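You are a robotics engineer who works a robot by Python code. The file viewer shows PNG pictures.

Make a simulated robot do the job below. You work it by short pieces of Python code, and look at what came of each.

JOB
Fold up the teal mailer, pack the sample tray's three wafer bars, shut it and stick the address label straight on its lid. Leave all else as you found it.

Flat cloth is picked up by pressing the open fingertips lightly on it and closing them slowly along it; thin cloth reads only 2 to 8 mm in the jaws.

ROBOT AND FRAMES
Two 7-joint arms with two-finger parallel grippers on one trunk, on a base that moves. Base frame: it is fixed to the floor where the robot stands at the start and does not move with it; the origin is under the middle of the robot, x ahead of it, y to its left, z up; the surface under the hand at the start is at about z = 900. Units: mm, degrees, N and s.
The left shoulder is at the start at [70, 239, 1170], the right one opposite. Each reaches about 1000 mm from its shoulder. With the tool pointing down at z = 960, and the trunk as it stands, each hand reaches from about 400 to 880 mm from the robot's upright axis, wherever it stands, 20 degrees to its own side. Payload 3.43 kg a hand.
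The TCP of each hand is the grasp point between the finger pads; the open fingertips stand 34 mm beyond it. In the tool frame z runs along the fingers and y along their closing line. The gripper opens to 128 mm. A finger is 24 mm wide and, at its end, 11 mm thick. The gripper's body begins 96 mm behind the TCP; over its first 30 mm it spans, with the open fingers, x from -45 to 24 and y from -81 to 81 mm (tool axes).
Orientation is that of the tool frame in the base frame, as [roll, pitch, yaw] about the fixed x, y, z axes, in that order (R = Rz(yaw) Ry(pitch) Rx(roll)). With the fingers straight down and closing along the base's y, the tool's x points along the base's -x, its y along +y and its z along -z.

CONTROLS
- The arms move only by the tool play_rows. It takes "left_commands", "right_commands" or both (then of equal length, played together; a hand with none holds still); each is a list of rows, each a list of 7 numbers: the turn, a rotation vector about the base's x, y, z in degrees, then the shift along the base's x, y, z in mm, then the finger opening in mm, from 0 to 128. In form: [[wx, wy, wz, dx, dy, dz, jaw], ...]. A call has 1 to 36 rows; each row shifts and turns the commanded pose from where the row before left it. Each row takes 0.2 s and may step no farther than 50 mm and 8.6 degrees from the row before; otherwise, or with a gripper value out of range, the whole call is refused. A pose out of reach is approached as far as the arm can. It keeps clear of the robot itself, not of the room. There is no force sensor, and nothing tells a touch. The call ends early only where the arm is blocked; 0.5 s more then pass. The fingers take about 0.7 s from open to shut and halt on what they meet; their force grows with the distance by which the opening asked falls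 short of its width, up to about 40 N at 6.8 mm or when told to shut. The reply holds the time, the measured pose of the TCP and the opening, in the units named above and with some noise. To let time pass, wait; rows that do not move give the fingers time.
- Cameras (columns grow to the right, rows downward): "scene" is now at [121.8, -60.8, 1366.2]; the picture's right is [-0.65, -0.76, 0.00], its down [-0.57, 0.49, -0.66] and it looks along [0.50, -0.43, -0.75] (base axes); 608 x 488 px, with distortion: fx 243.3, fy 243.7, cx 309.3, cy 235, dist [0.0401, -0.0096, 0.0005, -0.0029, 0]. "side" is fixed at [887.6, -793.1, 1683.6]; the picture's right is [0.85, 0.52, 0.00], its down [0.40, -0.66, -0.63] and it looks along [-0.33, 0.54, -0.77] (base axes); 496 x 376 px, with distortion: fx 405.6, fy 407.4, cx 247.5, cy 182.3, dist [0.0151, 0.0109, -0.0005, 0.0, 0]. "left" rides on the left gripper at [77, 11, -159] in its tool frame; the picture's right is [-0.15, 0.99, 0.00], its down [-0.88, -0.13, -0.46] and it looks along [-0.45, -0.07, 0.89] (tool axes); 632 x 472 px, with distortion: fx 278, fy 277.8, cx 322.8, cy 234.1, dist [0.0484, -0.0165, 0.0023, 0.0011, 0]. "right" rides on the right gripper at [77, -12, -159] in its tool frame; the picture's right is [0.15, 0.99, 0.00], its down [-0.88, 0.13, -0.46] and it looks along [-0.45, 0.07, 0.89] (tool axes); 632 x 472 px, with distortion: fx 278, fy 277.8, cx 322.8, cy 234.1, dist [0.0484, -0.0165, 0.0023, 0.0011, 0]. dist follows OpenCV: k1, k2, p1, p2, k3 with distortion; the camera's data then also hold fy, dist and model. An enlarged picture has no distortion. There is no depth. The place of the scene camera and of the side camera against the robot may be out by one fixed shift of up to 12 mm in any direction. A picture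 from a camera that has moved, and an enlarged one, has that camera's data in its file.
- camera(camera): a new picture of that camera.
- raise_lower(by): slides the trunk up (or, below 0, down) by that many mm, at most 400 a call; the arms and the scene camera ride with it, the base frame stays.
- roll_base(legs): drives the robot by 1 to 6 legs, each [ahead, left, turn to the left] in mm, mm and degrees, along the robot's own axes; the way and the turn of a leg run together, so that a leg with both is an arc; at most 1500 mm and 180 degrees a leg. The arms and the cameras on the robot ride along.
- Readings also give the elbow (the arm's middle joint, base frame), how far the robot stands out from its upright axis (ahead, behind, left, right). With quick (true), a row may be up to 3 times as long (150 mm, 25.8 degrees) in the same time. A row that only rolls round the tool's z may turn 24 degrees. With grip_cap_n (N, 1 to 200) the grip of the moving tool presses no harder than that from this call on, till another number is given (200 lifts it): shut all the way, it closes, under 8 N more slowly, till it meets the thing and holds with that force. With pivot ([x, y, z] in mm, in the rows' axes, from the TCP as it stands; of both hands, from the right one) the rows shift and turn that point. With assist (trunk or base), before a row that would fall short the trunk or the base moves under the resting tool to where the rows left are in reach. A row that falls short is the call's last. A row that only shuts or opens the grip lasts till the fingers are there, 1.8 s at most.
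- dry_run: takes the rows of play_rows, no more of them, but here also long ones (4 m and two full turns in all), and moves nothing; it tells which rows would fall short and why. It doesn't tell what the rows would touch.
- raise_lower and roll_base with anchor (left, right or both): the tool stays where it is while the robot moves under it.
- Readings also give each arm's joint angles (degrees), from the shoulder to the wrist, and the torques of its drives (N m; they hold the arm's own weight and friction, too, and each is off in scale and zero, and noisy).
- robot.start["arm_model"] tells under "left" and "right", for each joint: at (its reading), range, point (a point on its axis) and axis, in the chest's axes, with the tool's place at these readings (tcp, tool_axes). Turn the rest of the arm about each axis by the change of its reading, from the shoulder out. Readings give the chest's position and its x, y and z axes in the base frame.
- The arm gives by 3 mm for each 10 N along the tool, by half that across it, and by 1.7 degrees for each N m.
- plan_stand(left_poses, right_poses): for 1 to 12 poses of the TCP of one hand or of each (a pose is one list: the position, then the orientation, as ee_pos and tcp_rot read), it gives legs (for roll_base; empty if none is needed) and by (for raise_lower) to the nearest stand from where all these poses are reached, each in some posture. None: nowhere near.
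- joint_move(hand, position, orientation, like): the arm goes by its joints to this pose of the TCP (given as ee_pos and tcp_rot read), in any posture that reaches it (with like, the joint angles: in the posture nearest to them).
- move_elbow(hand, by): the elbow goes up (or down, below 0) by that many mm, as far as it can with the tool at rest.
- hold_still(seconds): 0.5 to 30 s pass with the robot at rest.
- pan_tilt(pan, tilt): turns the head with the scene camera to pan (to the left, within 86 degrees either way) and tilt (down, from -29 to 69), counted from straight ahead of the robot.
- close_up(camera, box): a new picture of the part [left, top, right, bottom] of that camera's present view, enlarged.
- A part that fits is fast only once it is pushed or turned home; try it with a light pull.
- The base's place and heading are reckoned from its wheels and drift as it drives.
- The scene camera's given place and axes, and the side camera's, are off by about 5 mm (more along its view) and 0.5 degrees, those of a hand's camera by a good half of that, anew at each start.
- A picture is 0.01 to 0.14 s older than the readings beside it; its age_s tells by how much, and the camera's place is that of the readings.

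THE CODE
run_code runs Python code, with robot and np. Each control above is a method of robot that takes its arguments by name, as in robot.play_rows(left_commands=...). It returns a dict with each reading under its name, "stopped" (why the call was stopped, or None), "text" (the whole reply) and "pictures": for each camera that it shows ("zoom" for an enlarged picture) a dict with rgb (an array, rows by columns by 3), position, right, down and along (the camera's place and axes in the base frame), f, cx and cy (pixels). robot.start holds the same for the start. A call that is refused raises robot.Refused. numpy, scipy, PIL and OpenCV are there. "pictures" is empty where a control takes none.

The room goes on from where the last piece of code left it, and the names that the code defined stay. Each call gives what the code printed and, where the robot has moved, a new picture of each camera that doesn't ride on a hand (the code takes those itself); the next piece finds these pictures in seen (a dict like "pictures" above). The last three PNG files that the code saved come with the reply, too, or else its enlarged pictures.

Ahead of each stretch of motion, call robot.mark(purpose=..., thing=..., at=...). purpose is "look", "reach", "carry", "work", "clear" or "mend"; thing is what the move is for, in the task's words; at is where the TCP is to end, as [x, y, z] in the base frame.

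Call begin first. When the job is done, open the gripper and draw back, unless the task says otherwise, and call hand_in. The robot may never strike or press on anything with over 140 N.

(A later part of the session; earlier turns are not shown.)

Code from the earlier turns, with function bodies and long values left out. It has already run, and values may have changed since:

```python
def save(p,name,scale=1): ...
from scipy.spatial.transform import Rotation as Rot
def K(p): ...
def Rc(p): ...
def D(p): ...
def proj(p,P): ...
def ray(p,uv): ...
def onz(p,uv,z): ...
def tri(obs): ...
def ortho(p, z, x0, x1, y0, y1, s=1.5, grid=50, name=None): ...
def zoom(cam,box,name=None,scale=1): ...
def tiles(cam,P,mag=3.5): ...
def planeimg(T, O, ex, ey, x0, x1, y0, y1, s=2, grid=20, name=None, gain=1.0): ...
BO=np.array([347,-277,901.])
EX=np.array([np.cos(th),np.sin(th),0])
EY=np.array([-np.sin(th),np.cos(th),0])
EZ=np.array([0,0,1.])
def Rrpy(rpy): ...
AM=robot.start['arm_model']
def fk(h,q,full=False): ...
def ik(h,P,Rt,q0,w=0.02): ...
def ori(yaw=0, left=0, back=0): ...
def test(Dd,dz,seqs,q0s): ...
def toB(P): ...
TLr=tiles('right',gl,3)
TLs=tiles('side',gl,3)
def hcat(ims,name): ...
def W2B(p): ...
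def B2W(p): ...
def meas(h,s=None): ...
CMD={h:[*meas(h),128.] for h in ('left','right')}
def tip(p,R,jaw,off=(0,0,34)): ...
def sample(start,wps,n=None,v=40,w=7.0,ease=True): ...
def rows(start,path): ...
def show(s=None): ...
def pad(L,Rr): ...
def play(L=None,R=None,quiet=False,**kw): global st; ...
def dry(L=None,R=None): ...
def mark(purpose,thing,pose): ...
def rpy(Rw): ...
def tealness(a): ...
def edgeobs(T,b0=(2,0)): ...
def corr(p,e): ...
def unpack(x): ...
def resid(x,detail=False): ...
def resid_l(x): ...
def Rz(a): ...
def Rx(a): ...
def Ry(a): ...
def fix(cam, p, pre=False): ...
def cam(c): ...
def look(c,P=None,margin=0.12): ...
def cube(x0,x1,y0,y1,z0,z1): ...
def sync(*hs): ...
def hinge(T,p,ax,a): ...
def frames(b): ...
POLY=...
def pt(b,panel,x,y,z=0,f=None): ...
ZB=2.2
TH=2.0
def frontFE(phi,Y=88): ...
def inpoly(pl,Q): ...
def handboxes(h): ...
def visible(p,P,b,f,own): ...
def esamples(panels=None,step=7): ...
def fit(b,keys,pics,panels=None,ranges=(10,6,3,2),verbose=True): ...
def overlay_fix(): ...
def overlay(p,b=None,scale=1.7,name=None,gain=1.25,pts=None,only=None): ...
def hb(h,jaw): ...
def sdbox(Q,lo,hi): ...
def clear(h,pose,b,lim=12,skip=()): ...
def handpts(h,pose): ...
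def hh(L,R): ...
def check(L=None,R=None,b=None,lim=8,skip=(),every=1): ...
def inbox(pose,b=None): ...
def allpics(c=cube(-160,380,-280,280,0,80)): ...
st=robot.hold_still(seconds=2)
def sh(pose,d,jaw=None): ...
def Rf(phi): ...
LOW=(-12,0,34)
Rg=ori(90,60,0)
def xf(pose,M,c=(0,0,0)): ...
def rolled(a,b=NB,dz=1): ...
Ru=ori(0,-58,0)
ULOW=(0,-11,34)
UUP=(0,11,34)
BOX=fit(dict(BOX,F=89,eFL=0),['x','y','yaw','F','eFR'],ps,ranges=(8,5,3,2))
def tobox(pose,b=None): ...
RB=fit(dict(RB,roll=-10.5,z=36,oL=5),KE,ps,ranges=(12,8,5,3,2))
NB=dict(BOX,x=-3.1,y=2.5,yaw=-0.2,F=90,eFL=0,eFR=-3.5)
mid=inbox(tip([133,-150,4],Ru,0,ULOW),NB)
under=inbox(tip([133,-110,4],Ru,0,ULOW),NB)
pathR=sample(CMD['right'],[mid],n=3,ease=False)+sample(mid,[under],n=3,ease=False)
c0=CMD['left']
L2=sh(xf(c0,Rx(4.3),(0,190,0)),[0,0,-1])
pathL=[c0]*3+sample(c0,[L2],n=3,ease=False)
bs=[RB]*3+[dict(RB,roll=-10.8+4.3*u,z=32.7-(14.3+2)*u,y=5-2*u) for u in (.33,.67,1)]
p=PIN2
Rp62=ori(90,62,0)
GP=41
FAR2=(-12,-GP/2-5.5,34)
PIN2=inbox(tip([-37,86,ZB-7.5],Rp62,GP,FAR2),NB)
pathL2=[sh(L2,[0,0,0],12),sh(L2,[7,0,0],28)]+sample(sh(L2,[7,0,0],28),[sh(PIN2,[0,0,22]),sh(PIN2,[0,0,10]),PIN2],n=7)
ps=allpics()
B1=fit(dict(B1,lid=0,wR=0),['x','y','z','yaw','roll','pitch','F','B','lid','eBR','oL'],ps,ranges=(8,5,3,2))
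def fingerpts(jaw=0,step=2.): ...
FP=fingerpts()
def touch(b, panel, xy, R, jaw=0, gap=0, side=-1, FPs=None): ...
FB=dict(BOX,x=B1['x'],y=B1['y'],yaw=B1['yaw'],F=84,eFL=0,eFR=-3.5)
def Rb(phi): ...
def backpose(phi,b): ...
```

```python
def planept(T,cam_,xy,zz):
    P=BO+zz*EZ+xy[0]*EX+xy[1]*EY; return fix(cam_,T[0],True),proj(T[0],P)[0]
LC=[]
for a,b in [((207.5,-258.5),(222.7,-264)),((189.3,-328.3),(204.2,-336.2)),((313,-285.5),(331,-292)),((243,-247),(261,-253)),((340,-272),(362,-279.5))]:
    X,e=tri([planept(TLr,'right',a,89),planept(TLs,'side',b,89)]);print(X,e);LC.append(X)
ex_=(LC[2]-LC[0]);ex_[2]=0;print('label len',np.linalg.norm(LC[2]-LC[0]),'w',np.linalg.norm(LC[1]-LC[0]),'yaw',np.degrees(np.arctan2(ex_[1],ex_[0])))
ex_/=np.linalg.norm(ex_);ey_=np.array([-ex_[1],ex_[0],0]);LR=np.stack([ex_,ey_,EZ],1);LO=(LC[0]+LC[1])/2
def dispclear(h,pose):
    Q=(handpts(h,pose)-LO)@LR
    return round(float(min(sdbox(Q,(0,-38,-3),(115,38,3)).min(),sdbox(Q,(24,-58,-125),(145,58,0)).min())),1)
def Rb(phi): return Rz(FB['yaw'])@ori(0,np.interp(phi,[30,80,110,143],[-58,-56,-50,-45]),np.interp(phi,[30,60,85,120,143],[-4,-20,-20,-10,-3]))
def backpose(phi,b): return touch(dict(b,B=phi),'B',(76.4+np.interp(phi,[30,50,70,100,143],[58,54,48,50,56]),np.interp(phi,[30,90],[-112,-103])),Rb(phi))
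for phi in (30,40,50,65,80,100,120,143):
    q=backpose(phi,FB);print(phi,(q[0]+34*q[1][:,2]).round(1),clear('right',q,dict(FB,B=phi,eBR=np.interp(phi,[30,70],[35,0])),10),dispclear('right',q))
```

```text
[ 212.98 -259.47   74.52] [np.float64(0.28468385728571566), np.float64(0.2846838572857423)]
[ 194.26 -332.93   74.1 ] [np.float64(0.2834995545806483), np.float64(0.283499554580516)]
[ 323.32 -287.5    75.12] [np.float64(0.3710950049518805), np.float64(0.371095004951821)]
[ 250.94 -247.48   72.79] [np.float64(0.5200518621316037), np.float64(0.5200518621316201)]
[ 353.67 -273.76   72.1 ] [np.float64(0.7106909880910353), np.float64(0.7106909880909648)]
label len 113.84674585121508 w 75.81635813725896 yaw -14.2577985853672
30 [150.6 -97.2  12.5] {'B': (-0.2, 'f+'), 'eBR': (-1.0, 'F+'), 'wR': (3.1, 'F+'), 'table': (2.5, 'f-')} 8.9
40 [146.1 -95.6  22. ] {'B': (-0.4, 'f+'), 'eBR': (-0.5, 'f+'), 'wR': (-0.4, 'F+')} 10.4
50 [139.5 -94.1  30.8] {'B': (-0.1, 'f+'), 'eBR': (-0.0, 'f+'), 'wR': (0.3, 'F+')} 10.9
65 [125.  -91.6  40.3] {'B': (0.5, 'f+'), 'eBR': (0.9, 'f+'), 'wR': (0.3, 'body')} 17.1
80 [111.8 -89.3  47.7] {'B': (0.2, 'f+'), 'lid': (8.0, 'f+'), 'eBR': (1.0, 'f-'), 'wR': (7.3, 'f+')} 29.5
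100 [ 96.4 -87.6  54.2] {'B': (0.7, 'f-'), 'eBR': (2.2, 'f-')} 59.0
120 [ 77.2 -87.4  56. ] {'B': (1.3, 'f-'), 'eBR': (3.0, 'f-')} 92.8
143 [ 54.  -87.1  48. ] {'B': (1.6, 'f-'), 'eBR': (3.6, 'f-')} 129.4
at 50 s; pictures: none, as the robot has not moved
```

```python
wp=[sh(backpose(30,FB),[-1,0,2])]+[backpose(p,FB) for p in (42,54,66,80)]
pathR=sample(CMD['right'],wp,v=11,w=4)
pathL=[sh(CMD['left'],[0,0,-1.5])]
mark('work','back wall of the teal mailer',wp[-1])
play(pathL,pathR)
ps=allpics(cube(-100,200,-280,280,0,300))
B1=fit(dict(FB,B=78,eBR=10,F=86),['x','y','yaw','pitch','z','F','B','lid','eBR','wR'],ps,ranges=(16,10,5,3,2))
hcat([overlay(ps[2],B1,1.4),overlay(ps[1],B1,1.7)],'a.png')
hcat([overlay(ps[0],B1,1.35),overlay(ps[3],B1,1.35)],'b.png')
```

```text
EXTRA ["left joints allow a turn about the tool's z of: [110.0, -320.0]", "right joints allow a turn about the tool's z of: [170.0, -190.0]"]
t 52.8
left tip [-64.5  83.2  18.1] meas-cmd [ 1.   0.5 13.4] rot [-1.6 -1.5  0. ] gap 39.3 q [ 49  56 -72 110 -58  39 -71] tq [ 5.7 10.3 -6.2 -9.  -4.4 -0.2  0.8]
right tip [ 121.6 -101.1   50.9] meas-cmd [  8.9 -12.    3.5] rot [-0.3 -1.  -1.5] gap 0.0 q [ 71  29 -78  54 135 -80  15] tq [ 22.1 -15.6   6.   13.6   4.1  -3.8   0. ]
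{'x': (19.8, 0.2), 'y': (18.1, 0.2), 'yaw': (-0.7, 0.1), 'pitch': (-2.7, 0.2), 'z': (2.6, 0.3), 'F': (71.6, 0.3), 'B': (53.1, 1.1), 'lid': (36.3, 1.1), 'eBR': (30.3, 0.7), 'wR': (29.4, 1.2)} n [53, 99, 108, 17] med 0.37
at 53 s; pictures: scene, side, a.png, b.png
```

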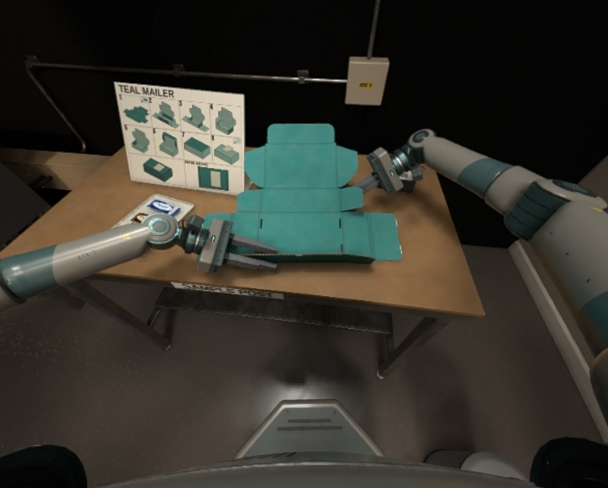

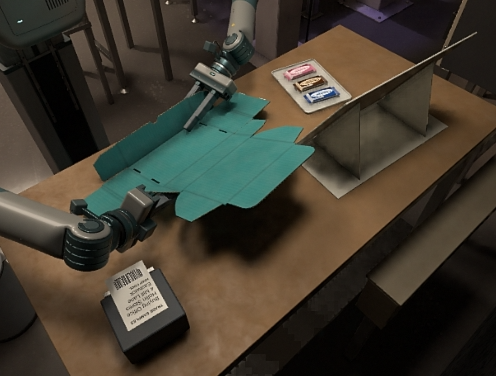

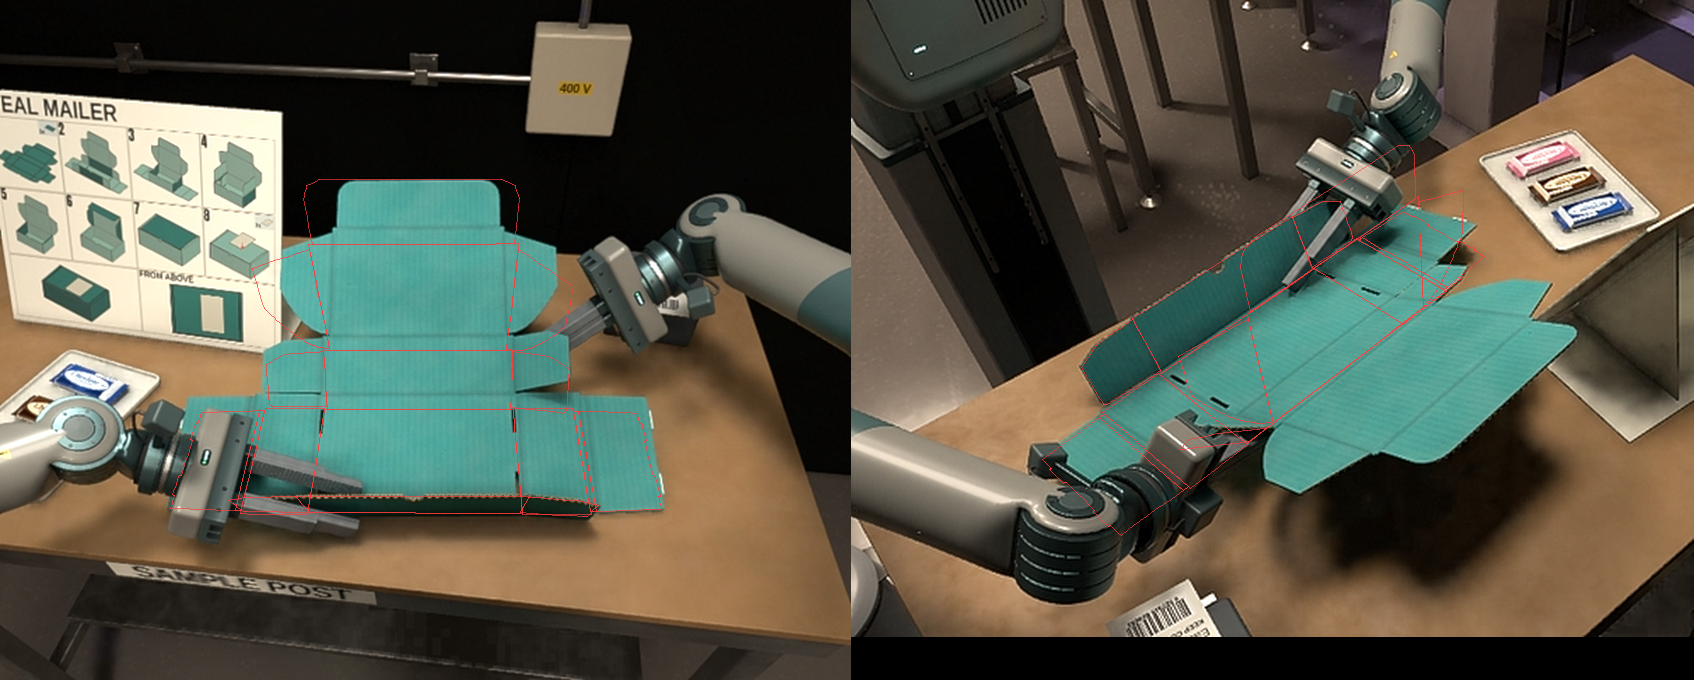

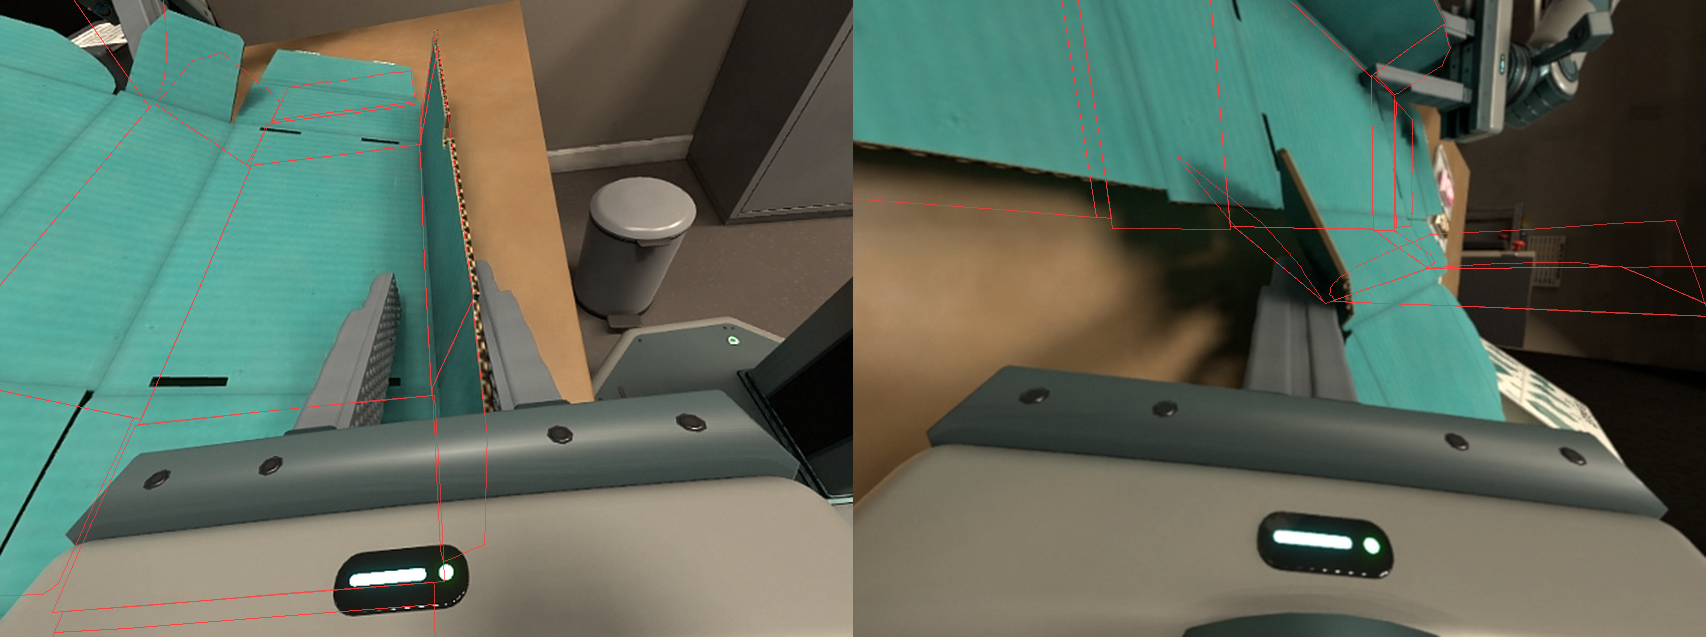

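```python
ps=allpics(cube(-100,380,-280,280,0,220))
best=None
for pit,Bv in [(-15,15),(-20,10),(-12,25)]:
    b0=dict(FB,x=18,y=18,pitch=pit,z=76*np.sin(np.radians(-pit)),B=Bv,eBR=25,F=70,lid=0,wR=0)
    B1=fit(b0,['x','y','yaw','pitch','z','roll','F','B','lid','eBR'],ps,ranges=(16,10,5,3,2))
hcat([overlay(ps[2],B1,1.4),overlay(ps[1],B1,1.7)],'a.png')
def wrench(h,s=None):
    s=s or st;q=np.array(s[h+'_joint angles']);m=AM[h];R=np.eye(3);t=np.zeros(3);A=[];Pp=[]
    for i in range(7):
        a=np.array(m['axis'][i]);p=np.array(m['point'][i]);A.append(R@a);Pp.append(R@p+t)
        Ri=Rot.from_rotvec(a/np.linalg.norm(a)*np.radians(q[i]-m['at'][i])).as_matrix();t=R@(p-Ri@p)+t;R=R@Ri
    P,Rt=fk(h,q);tp=P+34*Rt[:,2]
    J=np.array([np.cross(a,(tp-p)/1000) for a,p in zip(A,Pp)])
    return J,np.array(A),np.array(Pp),tp
J,A,Pp,tp=wrench('right');dt=np.array(st['right_joint torques'])-np.array([25,3.5,9.5,1.5,1.2,-0.2,0.1])
F=np.linalg.lstsq(J,dt,rcond=None)[0];print('force by the right hand (at tip)',F,dt-J@F)
W=np.linalg.lstsq(np.c_[J,A],dt,rcond=None)[0];print(W)
print(clear('right',[*meas('right'),0],B1),dispclear('right',[*meas('right'),0]),clear('left',[*meas('left'),39.3],B1))
overlay(look('side',cube(60,300,-400,-80,0,200)),None,2.1,'b.png',1.6)
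overlay(look('scene',cube(60,300,-400,-80,0,200)),None,1.7,'c.png',1.6)
```

```text
{'x': (12.3, 0.1), 'y': (17.9, 0.2), 'yaw': (-0.1, 0.0), 'pitch': (-18.0, 0.1), 'z': (21.3, 0.1), 'roll': (0.0, 0.0), 'F': (89.7, 0.2), 'B': (8.8, 0.3), 'lid': (1.6, 0.3), 'eBR': (34.3, 0.3)} n [122, 225, 261, 124] med 0.44
{'x': (12.3, 0.1), 'y': (17.8, 0.2), 'yaw': (-0.1, 0.0), 'pitch': (-18.0, 0.1), 'z': (21.3, 0.1), 'roll': (0.0, 0.0), 'F': (89.8, 0.2), 'B': (8.8, 0.3), 'lid': (1.6, 0.2), 'eBR': (34.3, 0.3)} n [122, 225, 261, 124] med 0.45
{'x': (12.3, 0.1), 'y': (17.9, 0.2), 'yaw': (-0.2, 0.0), 'pitch': (-18.0, 0.1), 'z': (21.3, 0.1), 'roll': (0.0, 0.0), 'F': (89.8, 0.2), 'B': (8.9, 0.2), 'lid': (1.6, 0.2), 'eBR': (34.3, 0.3)} n [122, 226, 261, 123] med 0.45
force by the right hand (at tip) [-18.87  23.18   1.58] [ 2.   -0.47 -2.44  0.18 -1.15 -0.27 -0.09]
[-16.31  24.09   3.18  -2.63   0.22   1.12]
{'B': (-3.3, 'f+'), 'eBR': (-3.8, 'f+')} 27.1 {'base': (0.2, 'f-'), 'F': (3.6, 'F+'), 'eFL': (0.9, 'F+'), 'table': (6.6, 'f+')}
at 53 s; pictures: a.png, b.png, c.png
```

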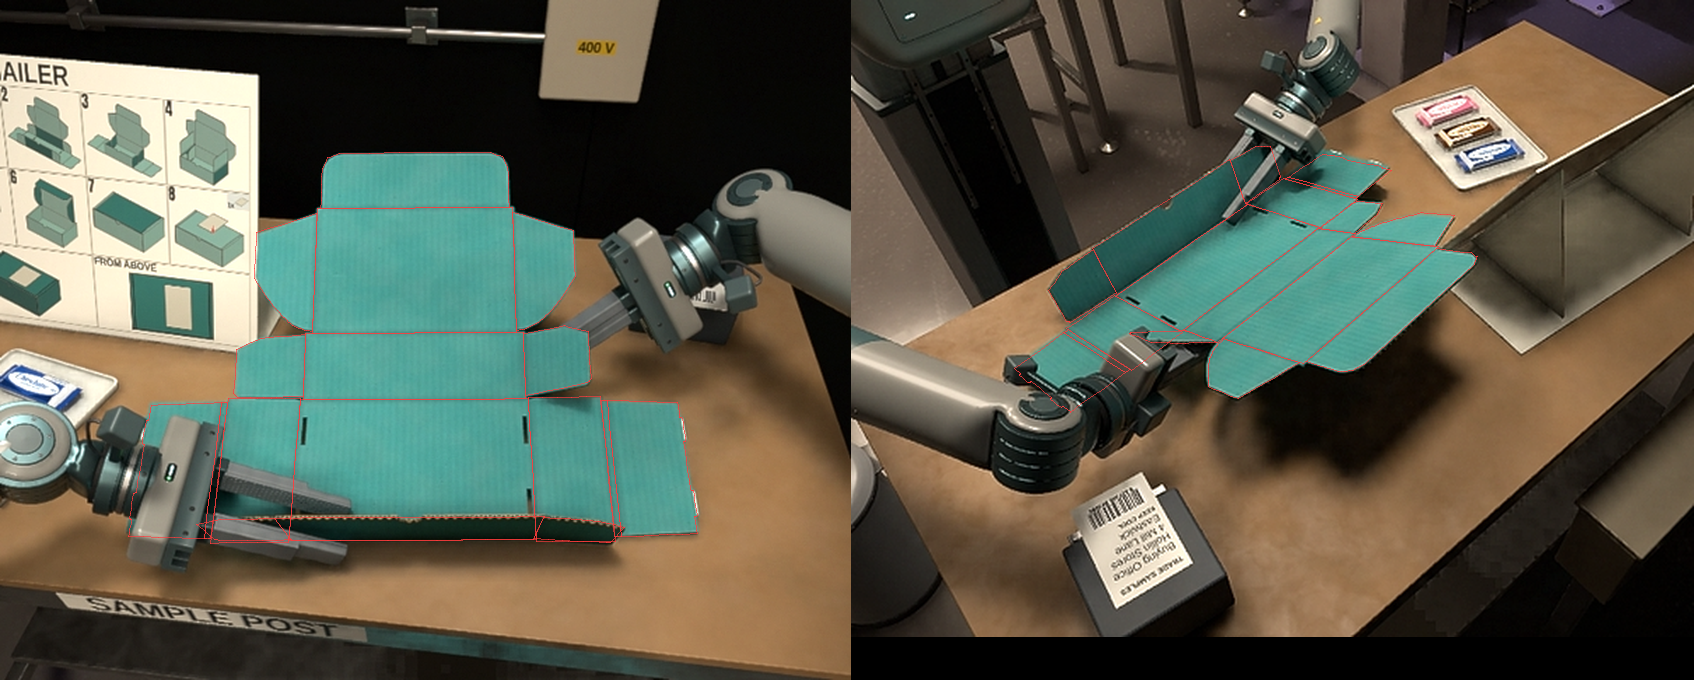

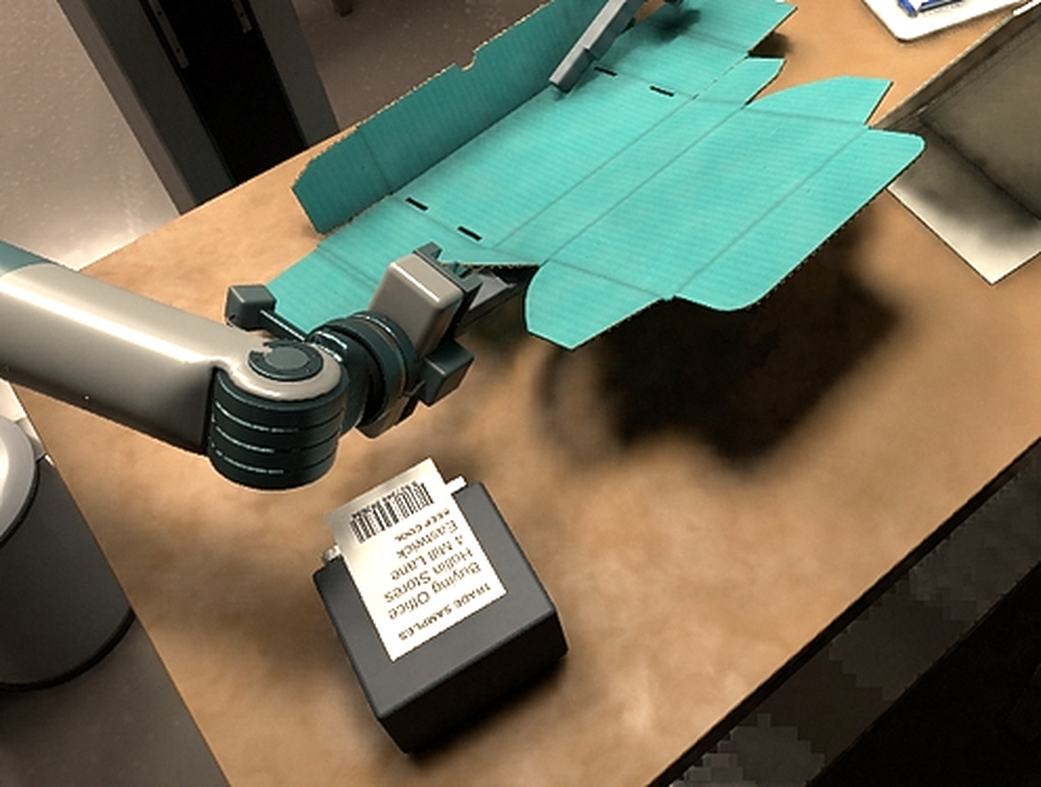

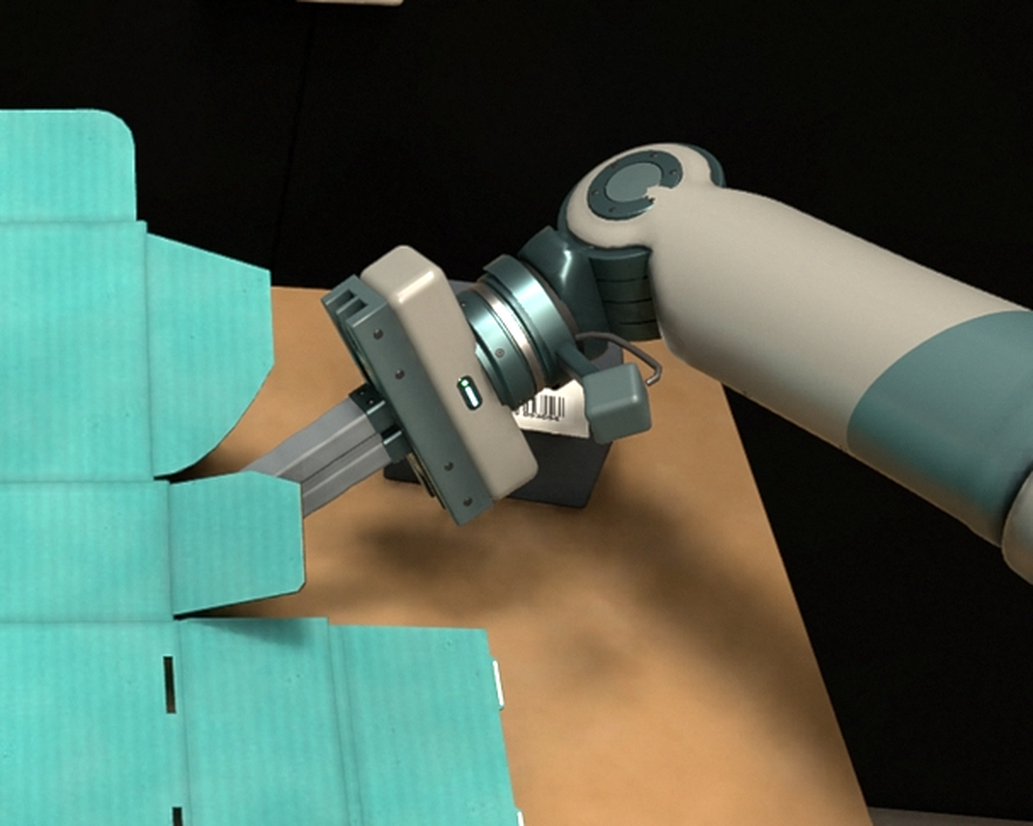

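```python
def inpanel(b,k,P): return (np.linalg.inv(frames(b)[k])@np.r_[P,1])[:3]
p,R=meas('right')
for c in [(12,11,34),(-12,11,34),(12,-11,34)]: print(c,inpanel(B1,'B',p+R@c))
FB=dict(BOX,x=13,y=17.9,yaw=-0.15,F=80,eFL=0,eFR=-3.5,eBR=30)
def pitched(b,pit,Bv): return dict(b,pitch=-pit,z=78*np.sin(np.radians(pit)),x=b['x']-76.4*(1-np.cos(np.radians(pit))),B=Bv)
CR=(12,11,34)
def corner_on(b,panel,xy,R,c=CR,jaw=0):
    T=frames(b)[panel];P=(T@[xy[0],xy[1],0,1])[:3];n=T[:3,2];p=P-R@np.array(c,float)
    Q=(FP@R.T+p-T[:3,3])@T[:3,:3];m=inpoly(POLY[panel],Q[:,:2])
    return [p+(-TH-Q[m,2].max())*n,R,float(jaw)]
b8=pitched(FB,7,5)
for back in (0,-4,-8):
  for r_ in (52,58):
    q=corner_on(b8,'B',(76.4+r_,-110),ori(0,-60,back));print(back,r_,(q[0]+34*q[1][:,2]).round(1),clear('right',q,dict(b8,eBR=40),8),dispclear('right',q))
```

```text
(12, 11, 34) [ 108.01 -113.96    2.03]
(-12, 11, 34) [ 125.46 -111.02  -14.19]
(12, -11, 34) [  96.79 -126.34  -12.28]
0 52 [152.1 -97.9  16.5] {'B': (-0.1, 'f+'), 'lid': (7.5, 'f+'), 'eBR': (-0.2, 'f+'), 'wR': (2.7, 'f+'), 'table': (7.0, 'f-')} 8.7
0 58 [157.9 -97.9  17.8] {'B': (-0.1, 'f+'), 'lid': (6.4, 'f+'), 'eBR': (-0.2, 'f+'), 'wR': (-1.4, 'f+')} 9.9
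-4 52 [151.6 -97.5  15.9] {'B': (-0.2, 'f+'), 'eBR': (-0.2, 'f+'), 'wR': (2.6, 'f+'), 'table': (5.7, 'f-')} 4.7
-4 58 [157.5 -97.6  17.2] {'B': (-0.1, 'f+'), 'lid': (6.9, 'f+'), 'eBR': (-0.2, 'f+'), 'wR': (-1.4, 'f+'), 'table': (7.0, 'f-')} 4.8
-8 52 [151.2 -97.1  15.4] {'B': (0.0, 'f+'), 'eBR': (-0.0, 'f+'), 'wR': (2.3, 'f+'), 'table': (4.5, 'f-')} -0.1
-8 58 [157.  -97.2  16.7] {'B': (-0.2, 'f+'), 'lid': (7.3, 'f+'), 'eBR': (0.0, 'f+'), 'wR': (-1.7, 'f+'), 'table': (5.8, 'f-')} -1.2
at 53 s; pictures: none, as the robot has not moved
```

```python
def groove(b,r_,R,Y=-114.5,z=0.3):
    P=pt(b,'B',76.4+r_,Y,z);return [P-R@np.array(CR,float),R,0.]
m=[*meas('right'),0.]
q1=sh(m,[-1.5,2,-2])
q2=groove(pitched(FB,13,7),48,ori(0,-57,-10));q3=groove(pitched(FB,8,5.5),58,ori(0,-58,0))
pathR=[q1]+sample(q1,[q2,q3],n=7)
mark('mend','back wall of the teal mailer',q3)
play(R=pathR)
ps=allpics(cube(-100,380,-280,280,0,160))
B1=fit(pitched(FB,8,5.5),['x','y','yaw','pitch','z','roll','F','B','lid','eBR'],ps,ranges=(16,10,5,3,2))
hcat([overlay(ps[2],B1,1.4),overlay(ps[1],B1,1.7)],'a.png')
p,R=meas('right');print(inpanel(B1,'B',p+R@CR))
overlay(look('right',[p+R@CR+d for d in cube(-30,30,-30,30,-20,20)]),B1,1.5,'b.png',3,pts=[p+R@CR])
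```

```text
EXTRA ["right joints allow a turn about the tool's z of: [180.0, -180.0]"]
t 54.8
left tip [-62.6  83.3  14.8] meas-cmd [ 2.6  0.5 10.3] rot [-1.2 -1.4  0.4] gap 40.7 q [ 49  55 -73 110 -60  39 -71] tq [ 5.6 10.9 -4.8 -3.9 -2.6  1.7  0.6]
right tip [ 156.6 -101.2   29.9] meas-cmd [0.6 1.6 1.8] rot [-0.1 -0.2 -0. ] gap 0.0 q [ 66  34 -75  63 130 -62   8] tq [27.4  3.3 10.4  2.8  1.3  0.2  0.2]
{'x': (19.4, 0.1), 'y': (21.2, 0.2), 'yaw': (2.4, 0.0), 'pitch': (-9.3, 0.1), 'z': (9.1, 0.1), 'roll': (0.4, 0.0), 'F': (84.0, 0.2), 'B': (8.5, 0.3), 'lid': (6.2, 0.3), 'eBR': (37.8, 0.4)} n [113, 228, 258, 107] med 0.51
[ 123.93 -121.63    1.76]
at 55 s; pictures: scene, side, a.png, b.png
```

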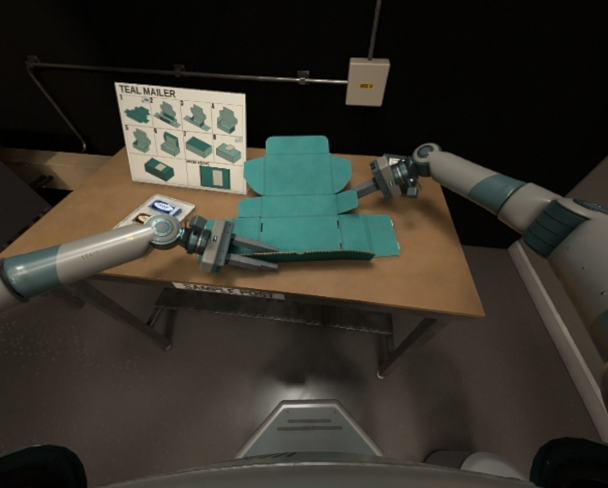

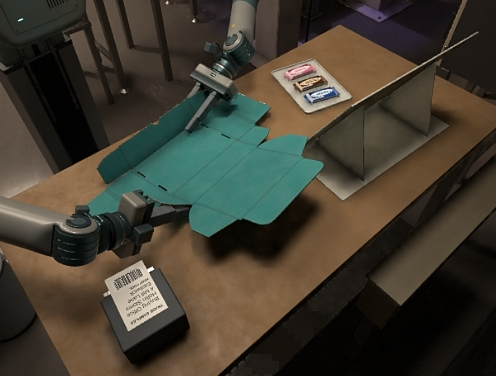

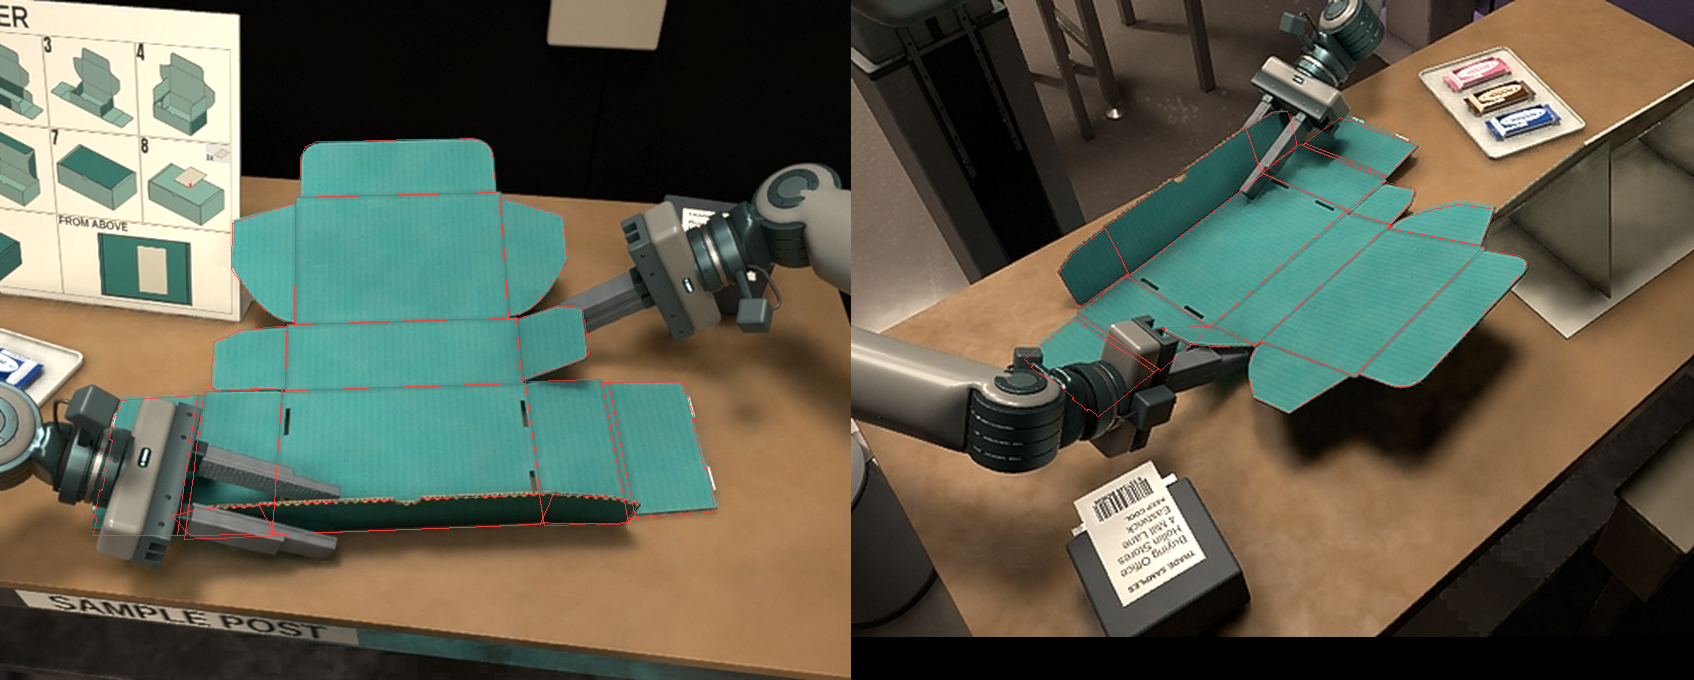

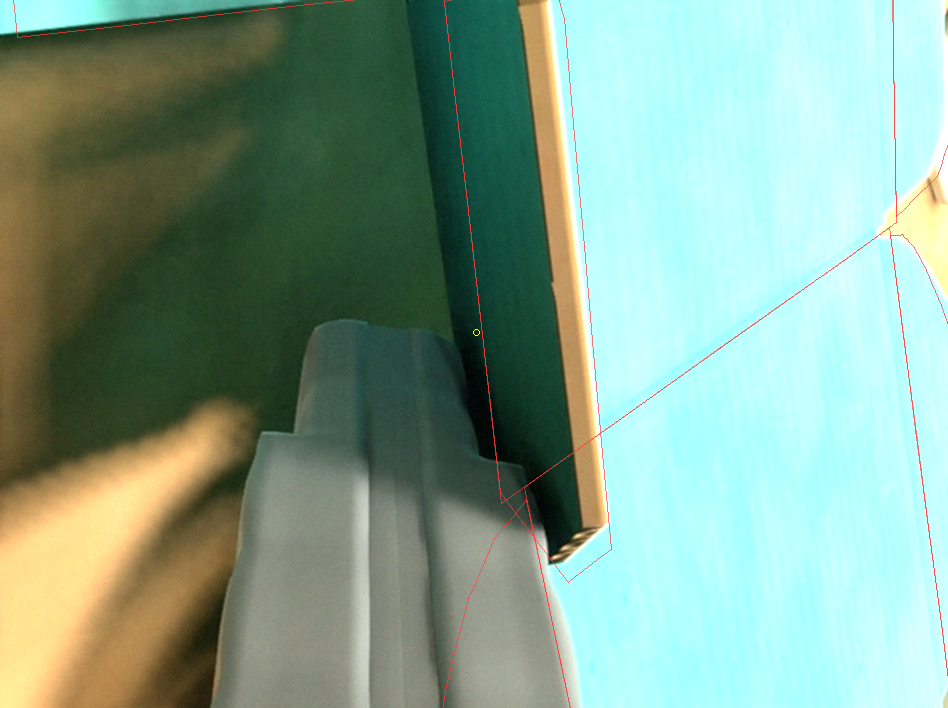

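```python
overlay(look('scene',cube(180,320,140,260,0,140)),B1,1.5,'a.png',1.2)
overlay(look('side',cube(180,320,140,260,0,140)),B1,1.9,'b.png',1.5)
hp=pt(B1,'base',-76.4,0);print(hp)
FB=dict(BOX,x=hp[0]+76.4*np.cos(np.radians(B1['yaw'])),y=hp[1]+76.4*np.sin(np.radians(B1['yaw'])),yaw=B1['yaw'],F=90,eFL=0,eFR=-3.5,eBR=16,B=2)
GRIPb=tip([-77.4,86,12],Rg,0,LOW);G0=inbox(GRIPb,FB)
c0=CMD['left'];print(c0[0],G0[0])
pathL1=[sh(c0,[0,0,8]),sh(c0,[1,6,15],44),sh(G0,[-2,0,0],40),sh(G0,[-1,0,0],15),G0,G0,G0]
for q in pathL1: print(clear('left',q,B1,6))
NB=dict(FB,x=-3,y=0,yaw=0)
def rolledbox(b,a,Yp):
    # box rolled by a degrees about the line Y=Yp (ear corners), z=0
    c=np.array([0,Yp,3.]);o=Rx(a)@(np.array([0,0,ZB])-c)+c-[0,0,3.];d=Rz(b['yaw'])@[0,o[1],0]
    return dict(b,roll=a,x=b['x']+d[0],y=b['y']+d[1],z=o[2]-ZB+1)
def ride(pose_b,b):
    T=frames(b)['base'];return [T[:3,:3]@(pose_b[0]-[0,0,ZB])+T[:3,3],T[:3,:3]@pose_b[1],pose_b[2]]
RB=rolledbox(NB,-7,187);print(RB,pt(RB,'eFL',-80,187,-1),pt(RB,'B',130,-117),pt(RB,'eBR',125,-190))
```

```text
[-55.89  18.08  -1.09]
[-65.71 113.11  19.76] [-61.56 127.38  39.39]
{'base': (-0.8, 'f-'), 'eFL': (-0.5, 'body'), 'table': (1.2, 'f+')}
{'base': (4.3, 'f-'), 'eFL': (3.1, 'F+')}
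{'F': (4.5, 'F+'), 'eFL': (2.0, 'F+')}
{'F': (-5.9, 'f+'), 'eFL': (-9.2, 'F+')}
{'F': (-6.0, 'f+'), 'eFL': (-6.0, 'F+')}
{'F': (-6.0, 'f+'), 'eFL': (-6.0, 'F+')}
{'F': (-6.0, 'f+'), 'eFL': (-6.0, 'F+')}
{'x': np.float64(-3.0), 'y': np.float64(1.296374168348649), 'yaw': 0, 'F': 90, 'B': 2, 'lid': 0, 'tuck': 0, 'eFL': 0, 'eFR': -3.5, 'eBL': 0, 'eBR': 16, 'wL': 0, 'wR': 0, 'oL': 0, 'sL': 0, 'iL': 0, 'oR': 0, 'sR': 0, 'iR': 0, 'roll': -7, 'z': np.float64(20.79553029544952)} [-80.4  187.34   3.78] [ 126.97 -114.6    39.11] [ 121.27 -181.82   67.45]
at 55 s; pictures: a.png, b.png
```

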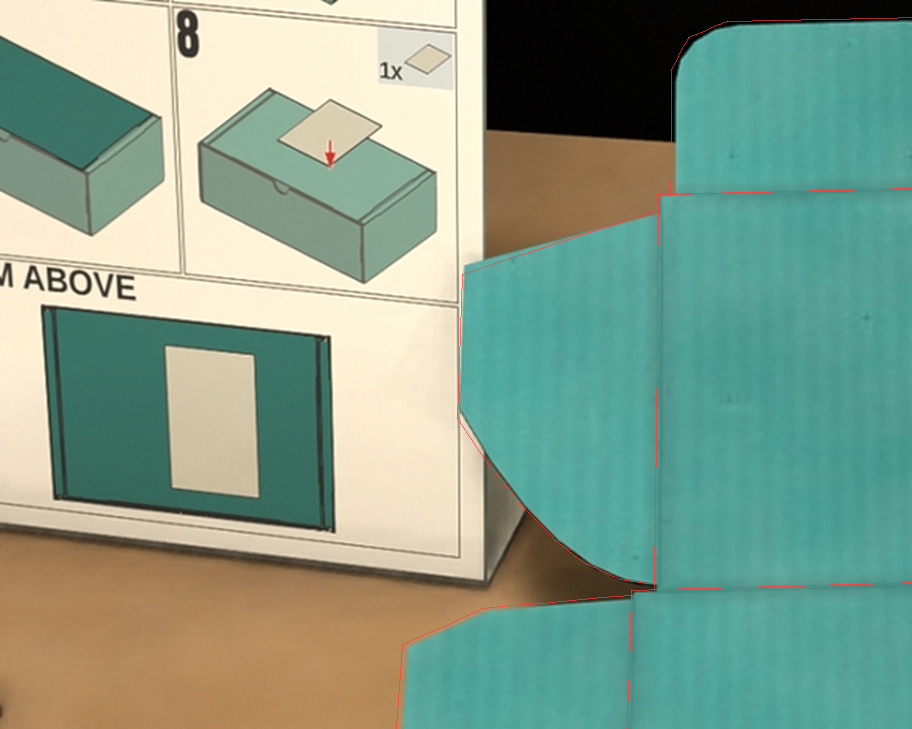

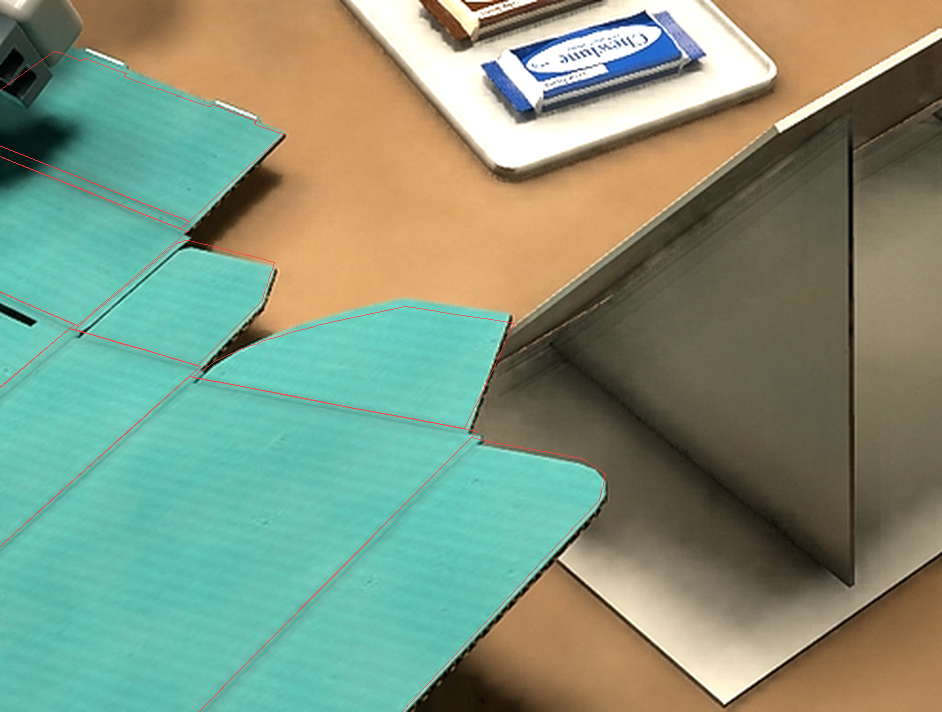

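```python
L2=ride(GRIPb,RB)
Lmid=ride(GRIPb,dict(rolledbox(dict(NB,x=2,y=3,yaw=0.5),-3,187)))
pathL2=sample(G0,[Lmid,L2],n=7)
Ru2=ori(0,-67,0)
def lowpad(p,R,gap): return tip(p,R,gap,(0,-gap/2,34))   # tip edge of the lower finger's pad
sync('right');c1=CMD['right']
w1=sh(c1,[-22,-38,2]);w2=tip([126,-212,52],ori(0,-63,0),0,UUP);w3=lowpad([125,-226,36],Ru2,52)
pathR=[c1]*len(pathL1)+sample(c1,[w1],n=3,ease=False)+sample(w1,[w2],n=4,ease=False)+sample(w2,[w3],n=3)
pathL=pathL1+pathL2
print([dispclear('right',q) for q in pathR[7:]]);print(clear('right',w3,RB),clear('right',w2,RB),clear('left',L2,RB))
mark('mend','teal mailer (back wall)',w3)
play(pathL,pathR)
ps=allpics(cube(-100,380,-280,280,0,120))
RB=fit(RB,['x','y','yaw','pitch','z','roll','F','B','lid','eBR','oL','wL'],ps,ranges=(16,10,5,3,2))
hcat([overlay(ps[2],RB,1.4),overlay(ps[1],RB,1.7)],'a.png')
overlay(ps[3],RB,1.5,'b.png',1.5)
print(pt(RB,'B',130,-117),pt(RB,'eBR',125,-190),pt(RB,'eFL',-80,187,-1))
```

```text
[25.1, 27.9, 31.9, 28.8, 25.9, 23.5, 32.5, 33.7, 36.2, 37.4]
{} {} {'base': (9.8, 'f-'), 'F': (-1.0, 'f+'), 'eFL': (-1.0, 'F+')}
EXTRA ["left joints allow a turn about the tool's z of: [110.0, -320.0]", "right joints allow a turn about the tool's z of: [180.0, -180.0]"]
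t 58.7
left tip [-77.8  84.9  30.7] meas-cmd [ 2.5  1.8 -2.7] rot [-0.2  0.3  0.2] gap 2.2 q [ 47  57 -71 112 -54  38 -74] tq [17.8  9.8  7.1  3.7  0.7 -0.4  0.2]
right tip [ 124.2 -216.2   59.4] meas-cmd [-0.9 -0.3 -0.4] rot [-0.3  0.1 -0.1] gap 52.2 q [ 62  45 -69  63 141 -72  -2] tq [23.   6.3  9.3  1.9  1.  -0.1  0.1]
{'x': (1.2, 0.1), 'y': (17.0, 0.1), 'yaw': (0.3, 0.0), 'pitch': (-0.3, 0.1), 'z': (19.2, 0.1), 'roll': (-6.6, 0.0), 'F': (91.9, 0.2), 'B': (-1.1, 0.3), 'lid': (0.0, 0.3), 'eBR': (19.0, 0.2), 'oL': (3.1, 0.2), 'wL': (1.1, 0.4)} n [93, 264, 281, 76] med 0.41
[131.81 -98.58  34.51] [ 127.46 -164.48   66.01] [-77.12 202.7    3.19]
at 59 s; pictures: scene, side, a.png, b.png
```

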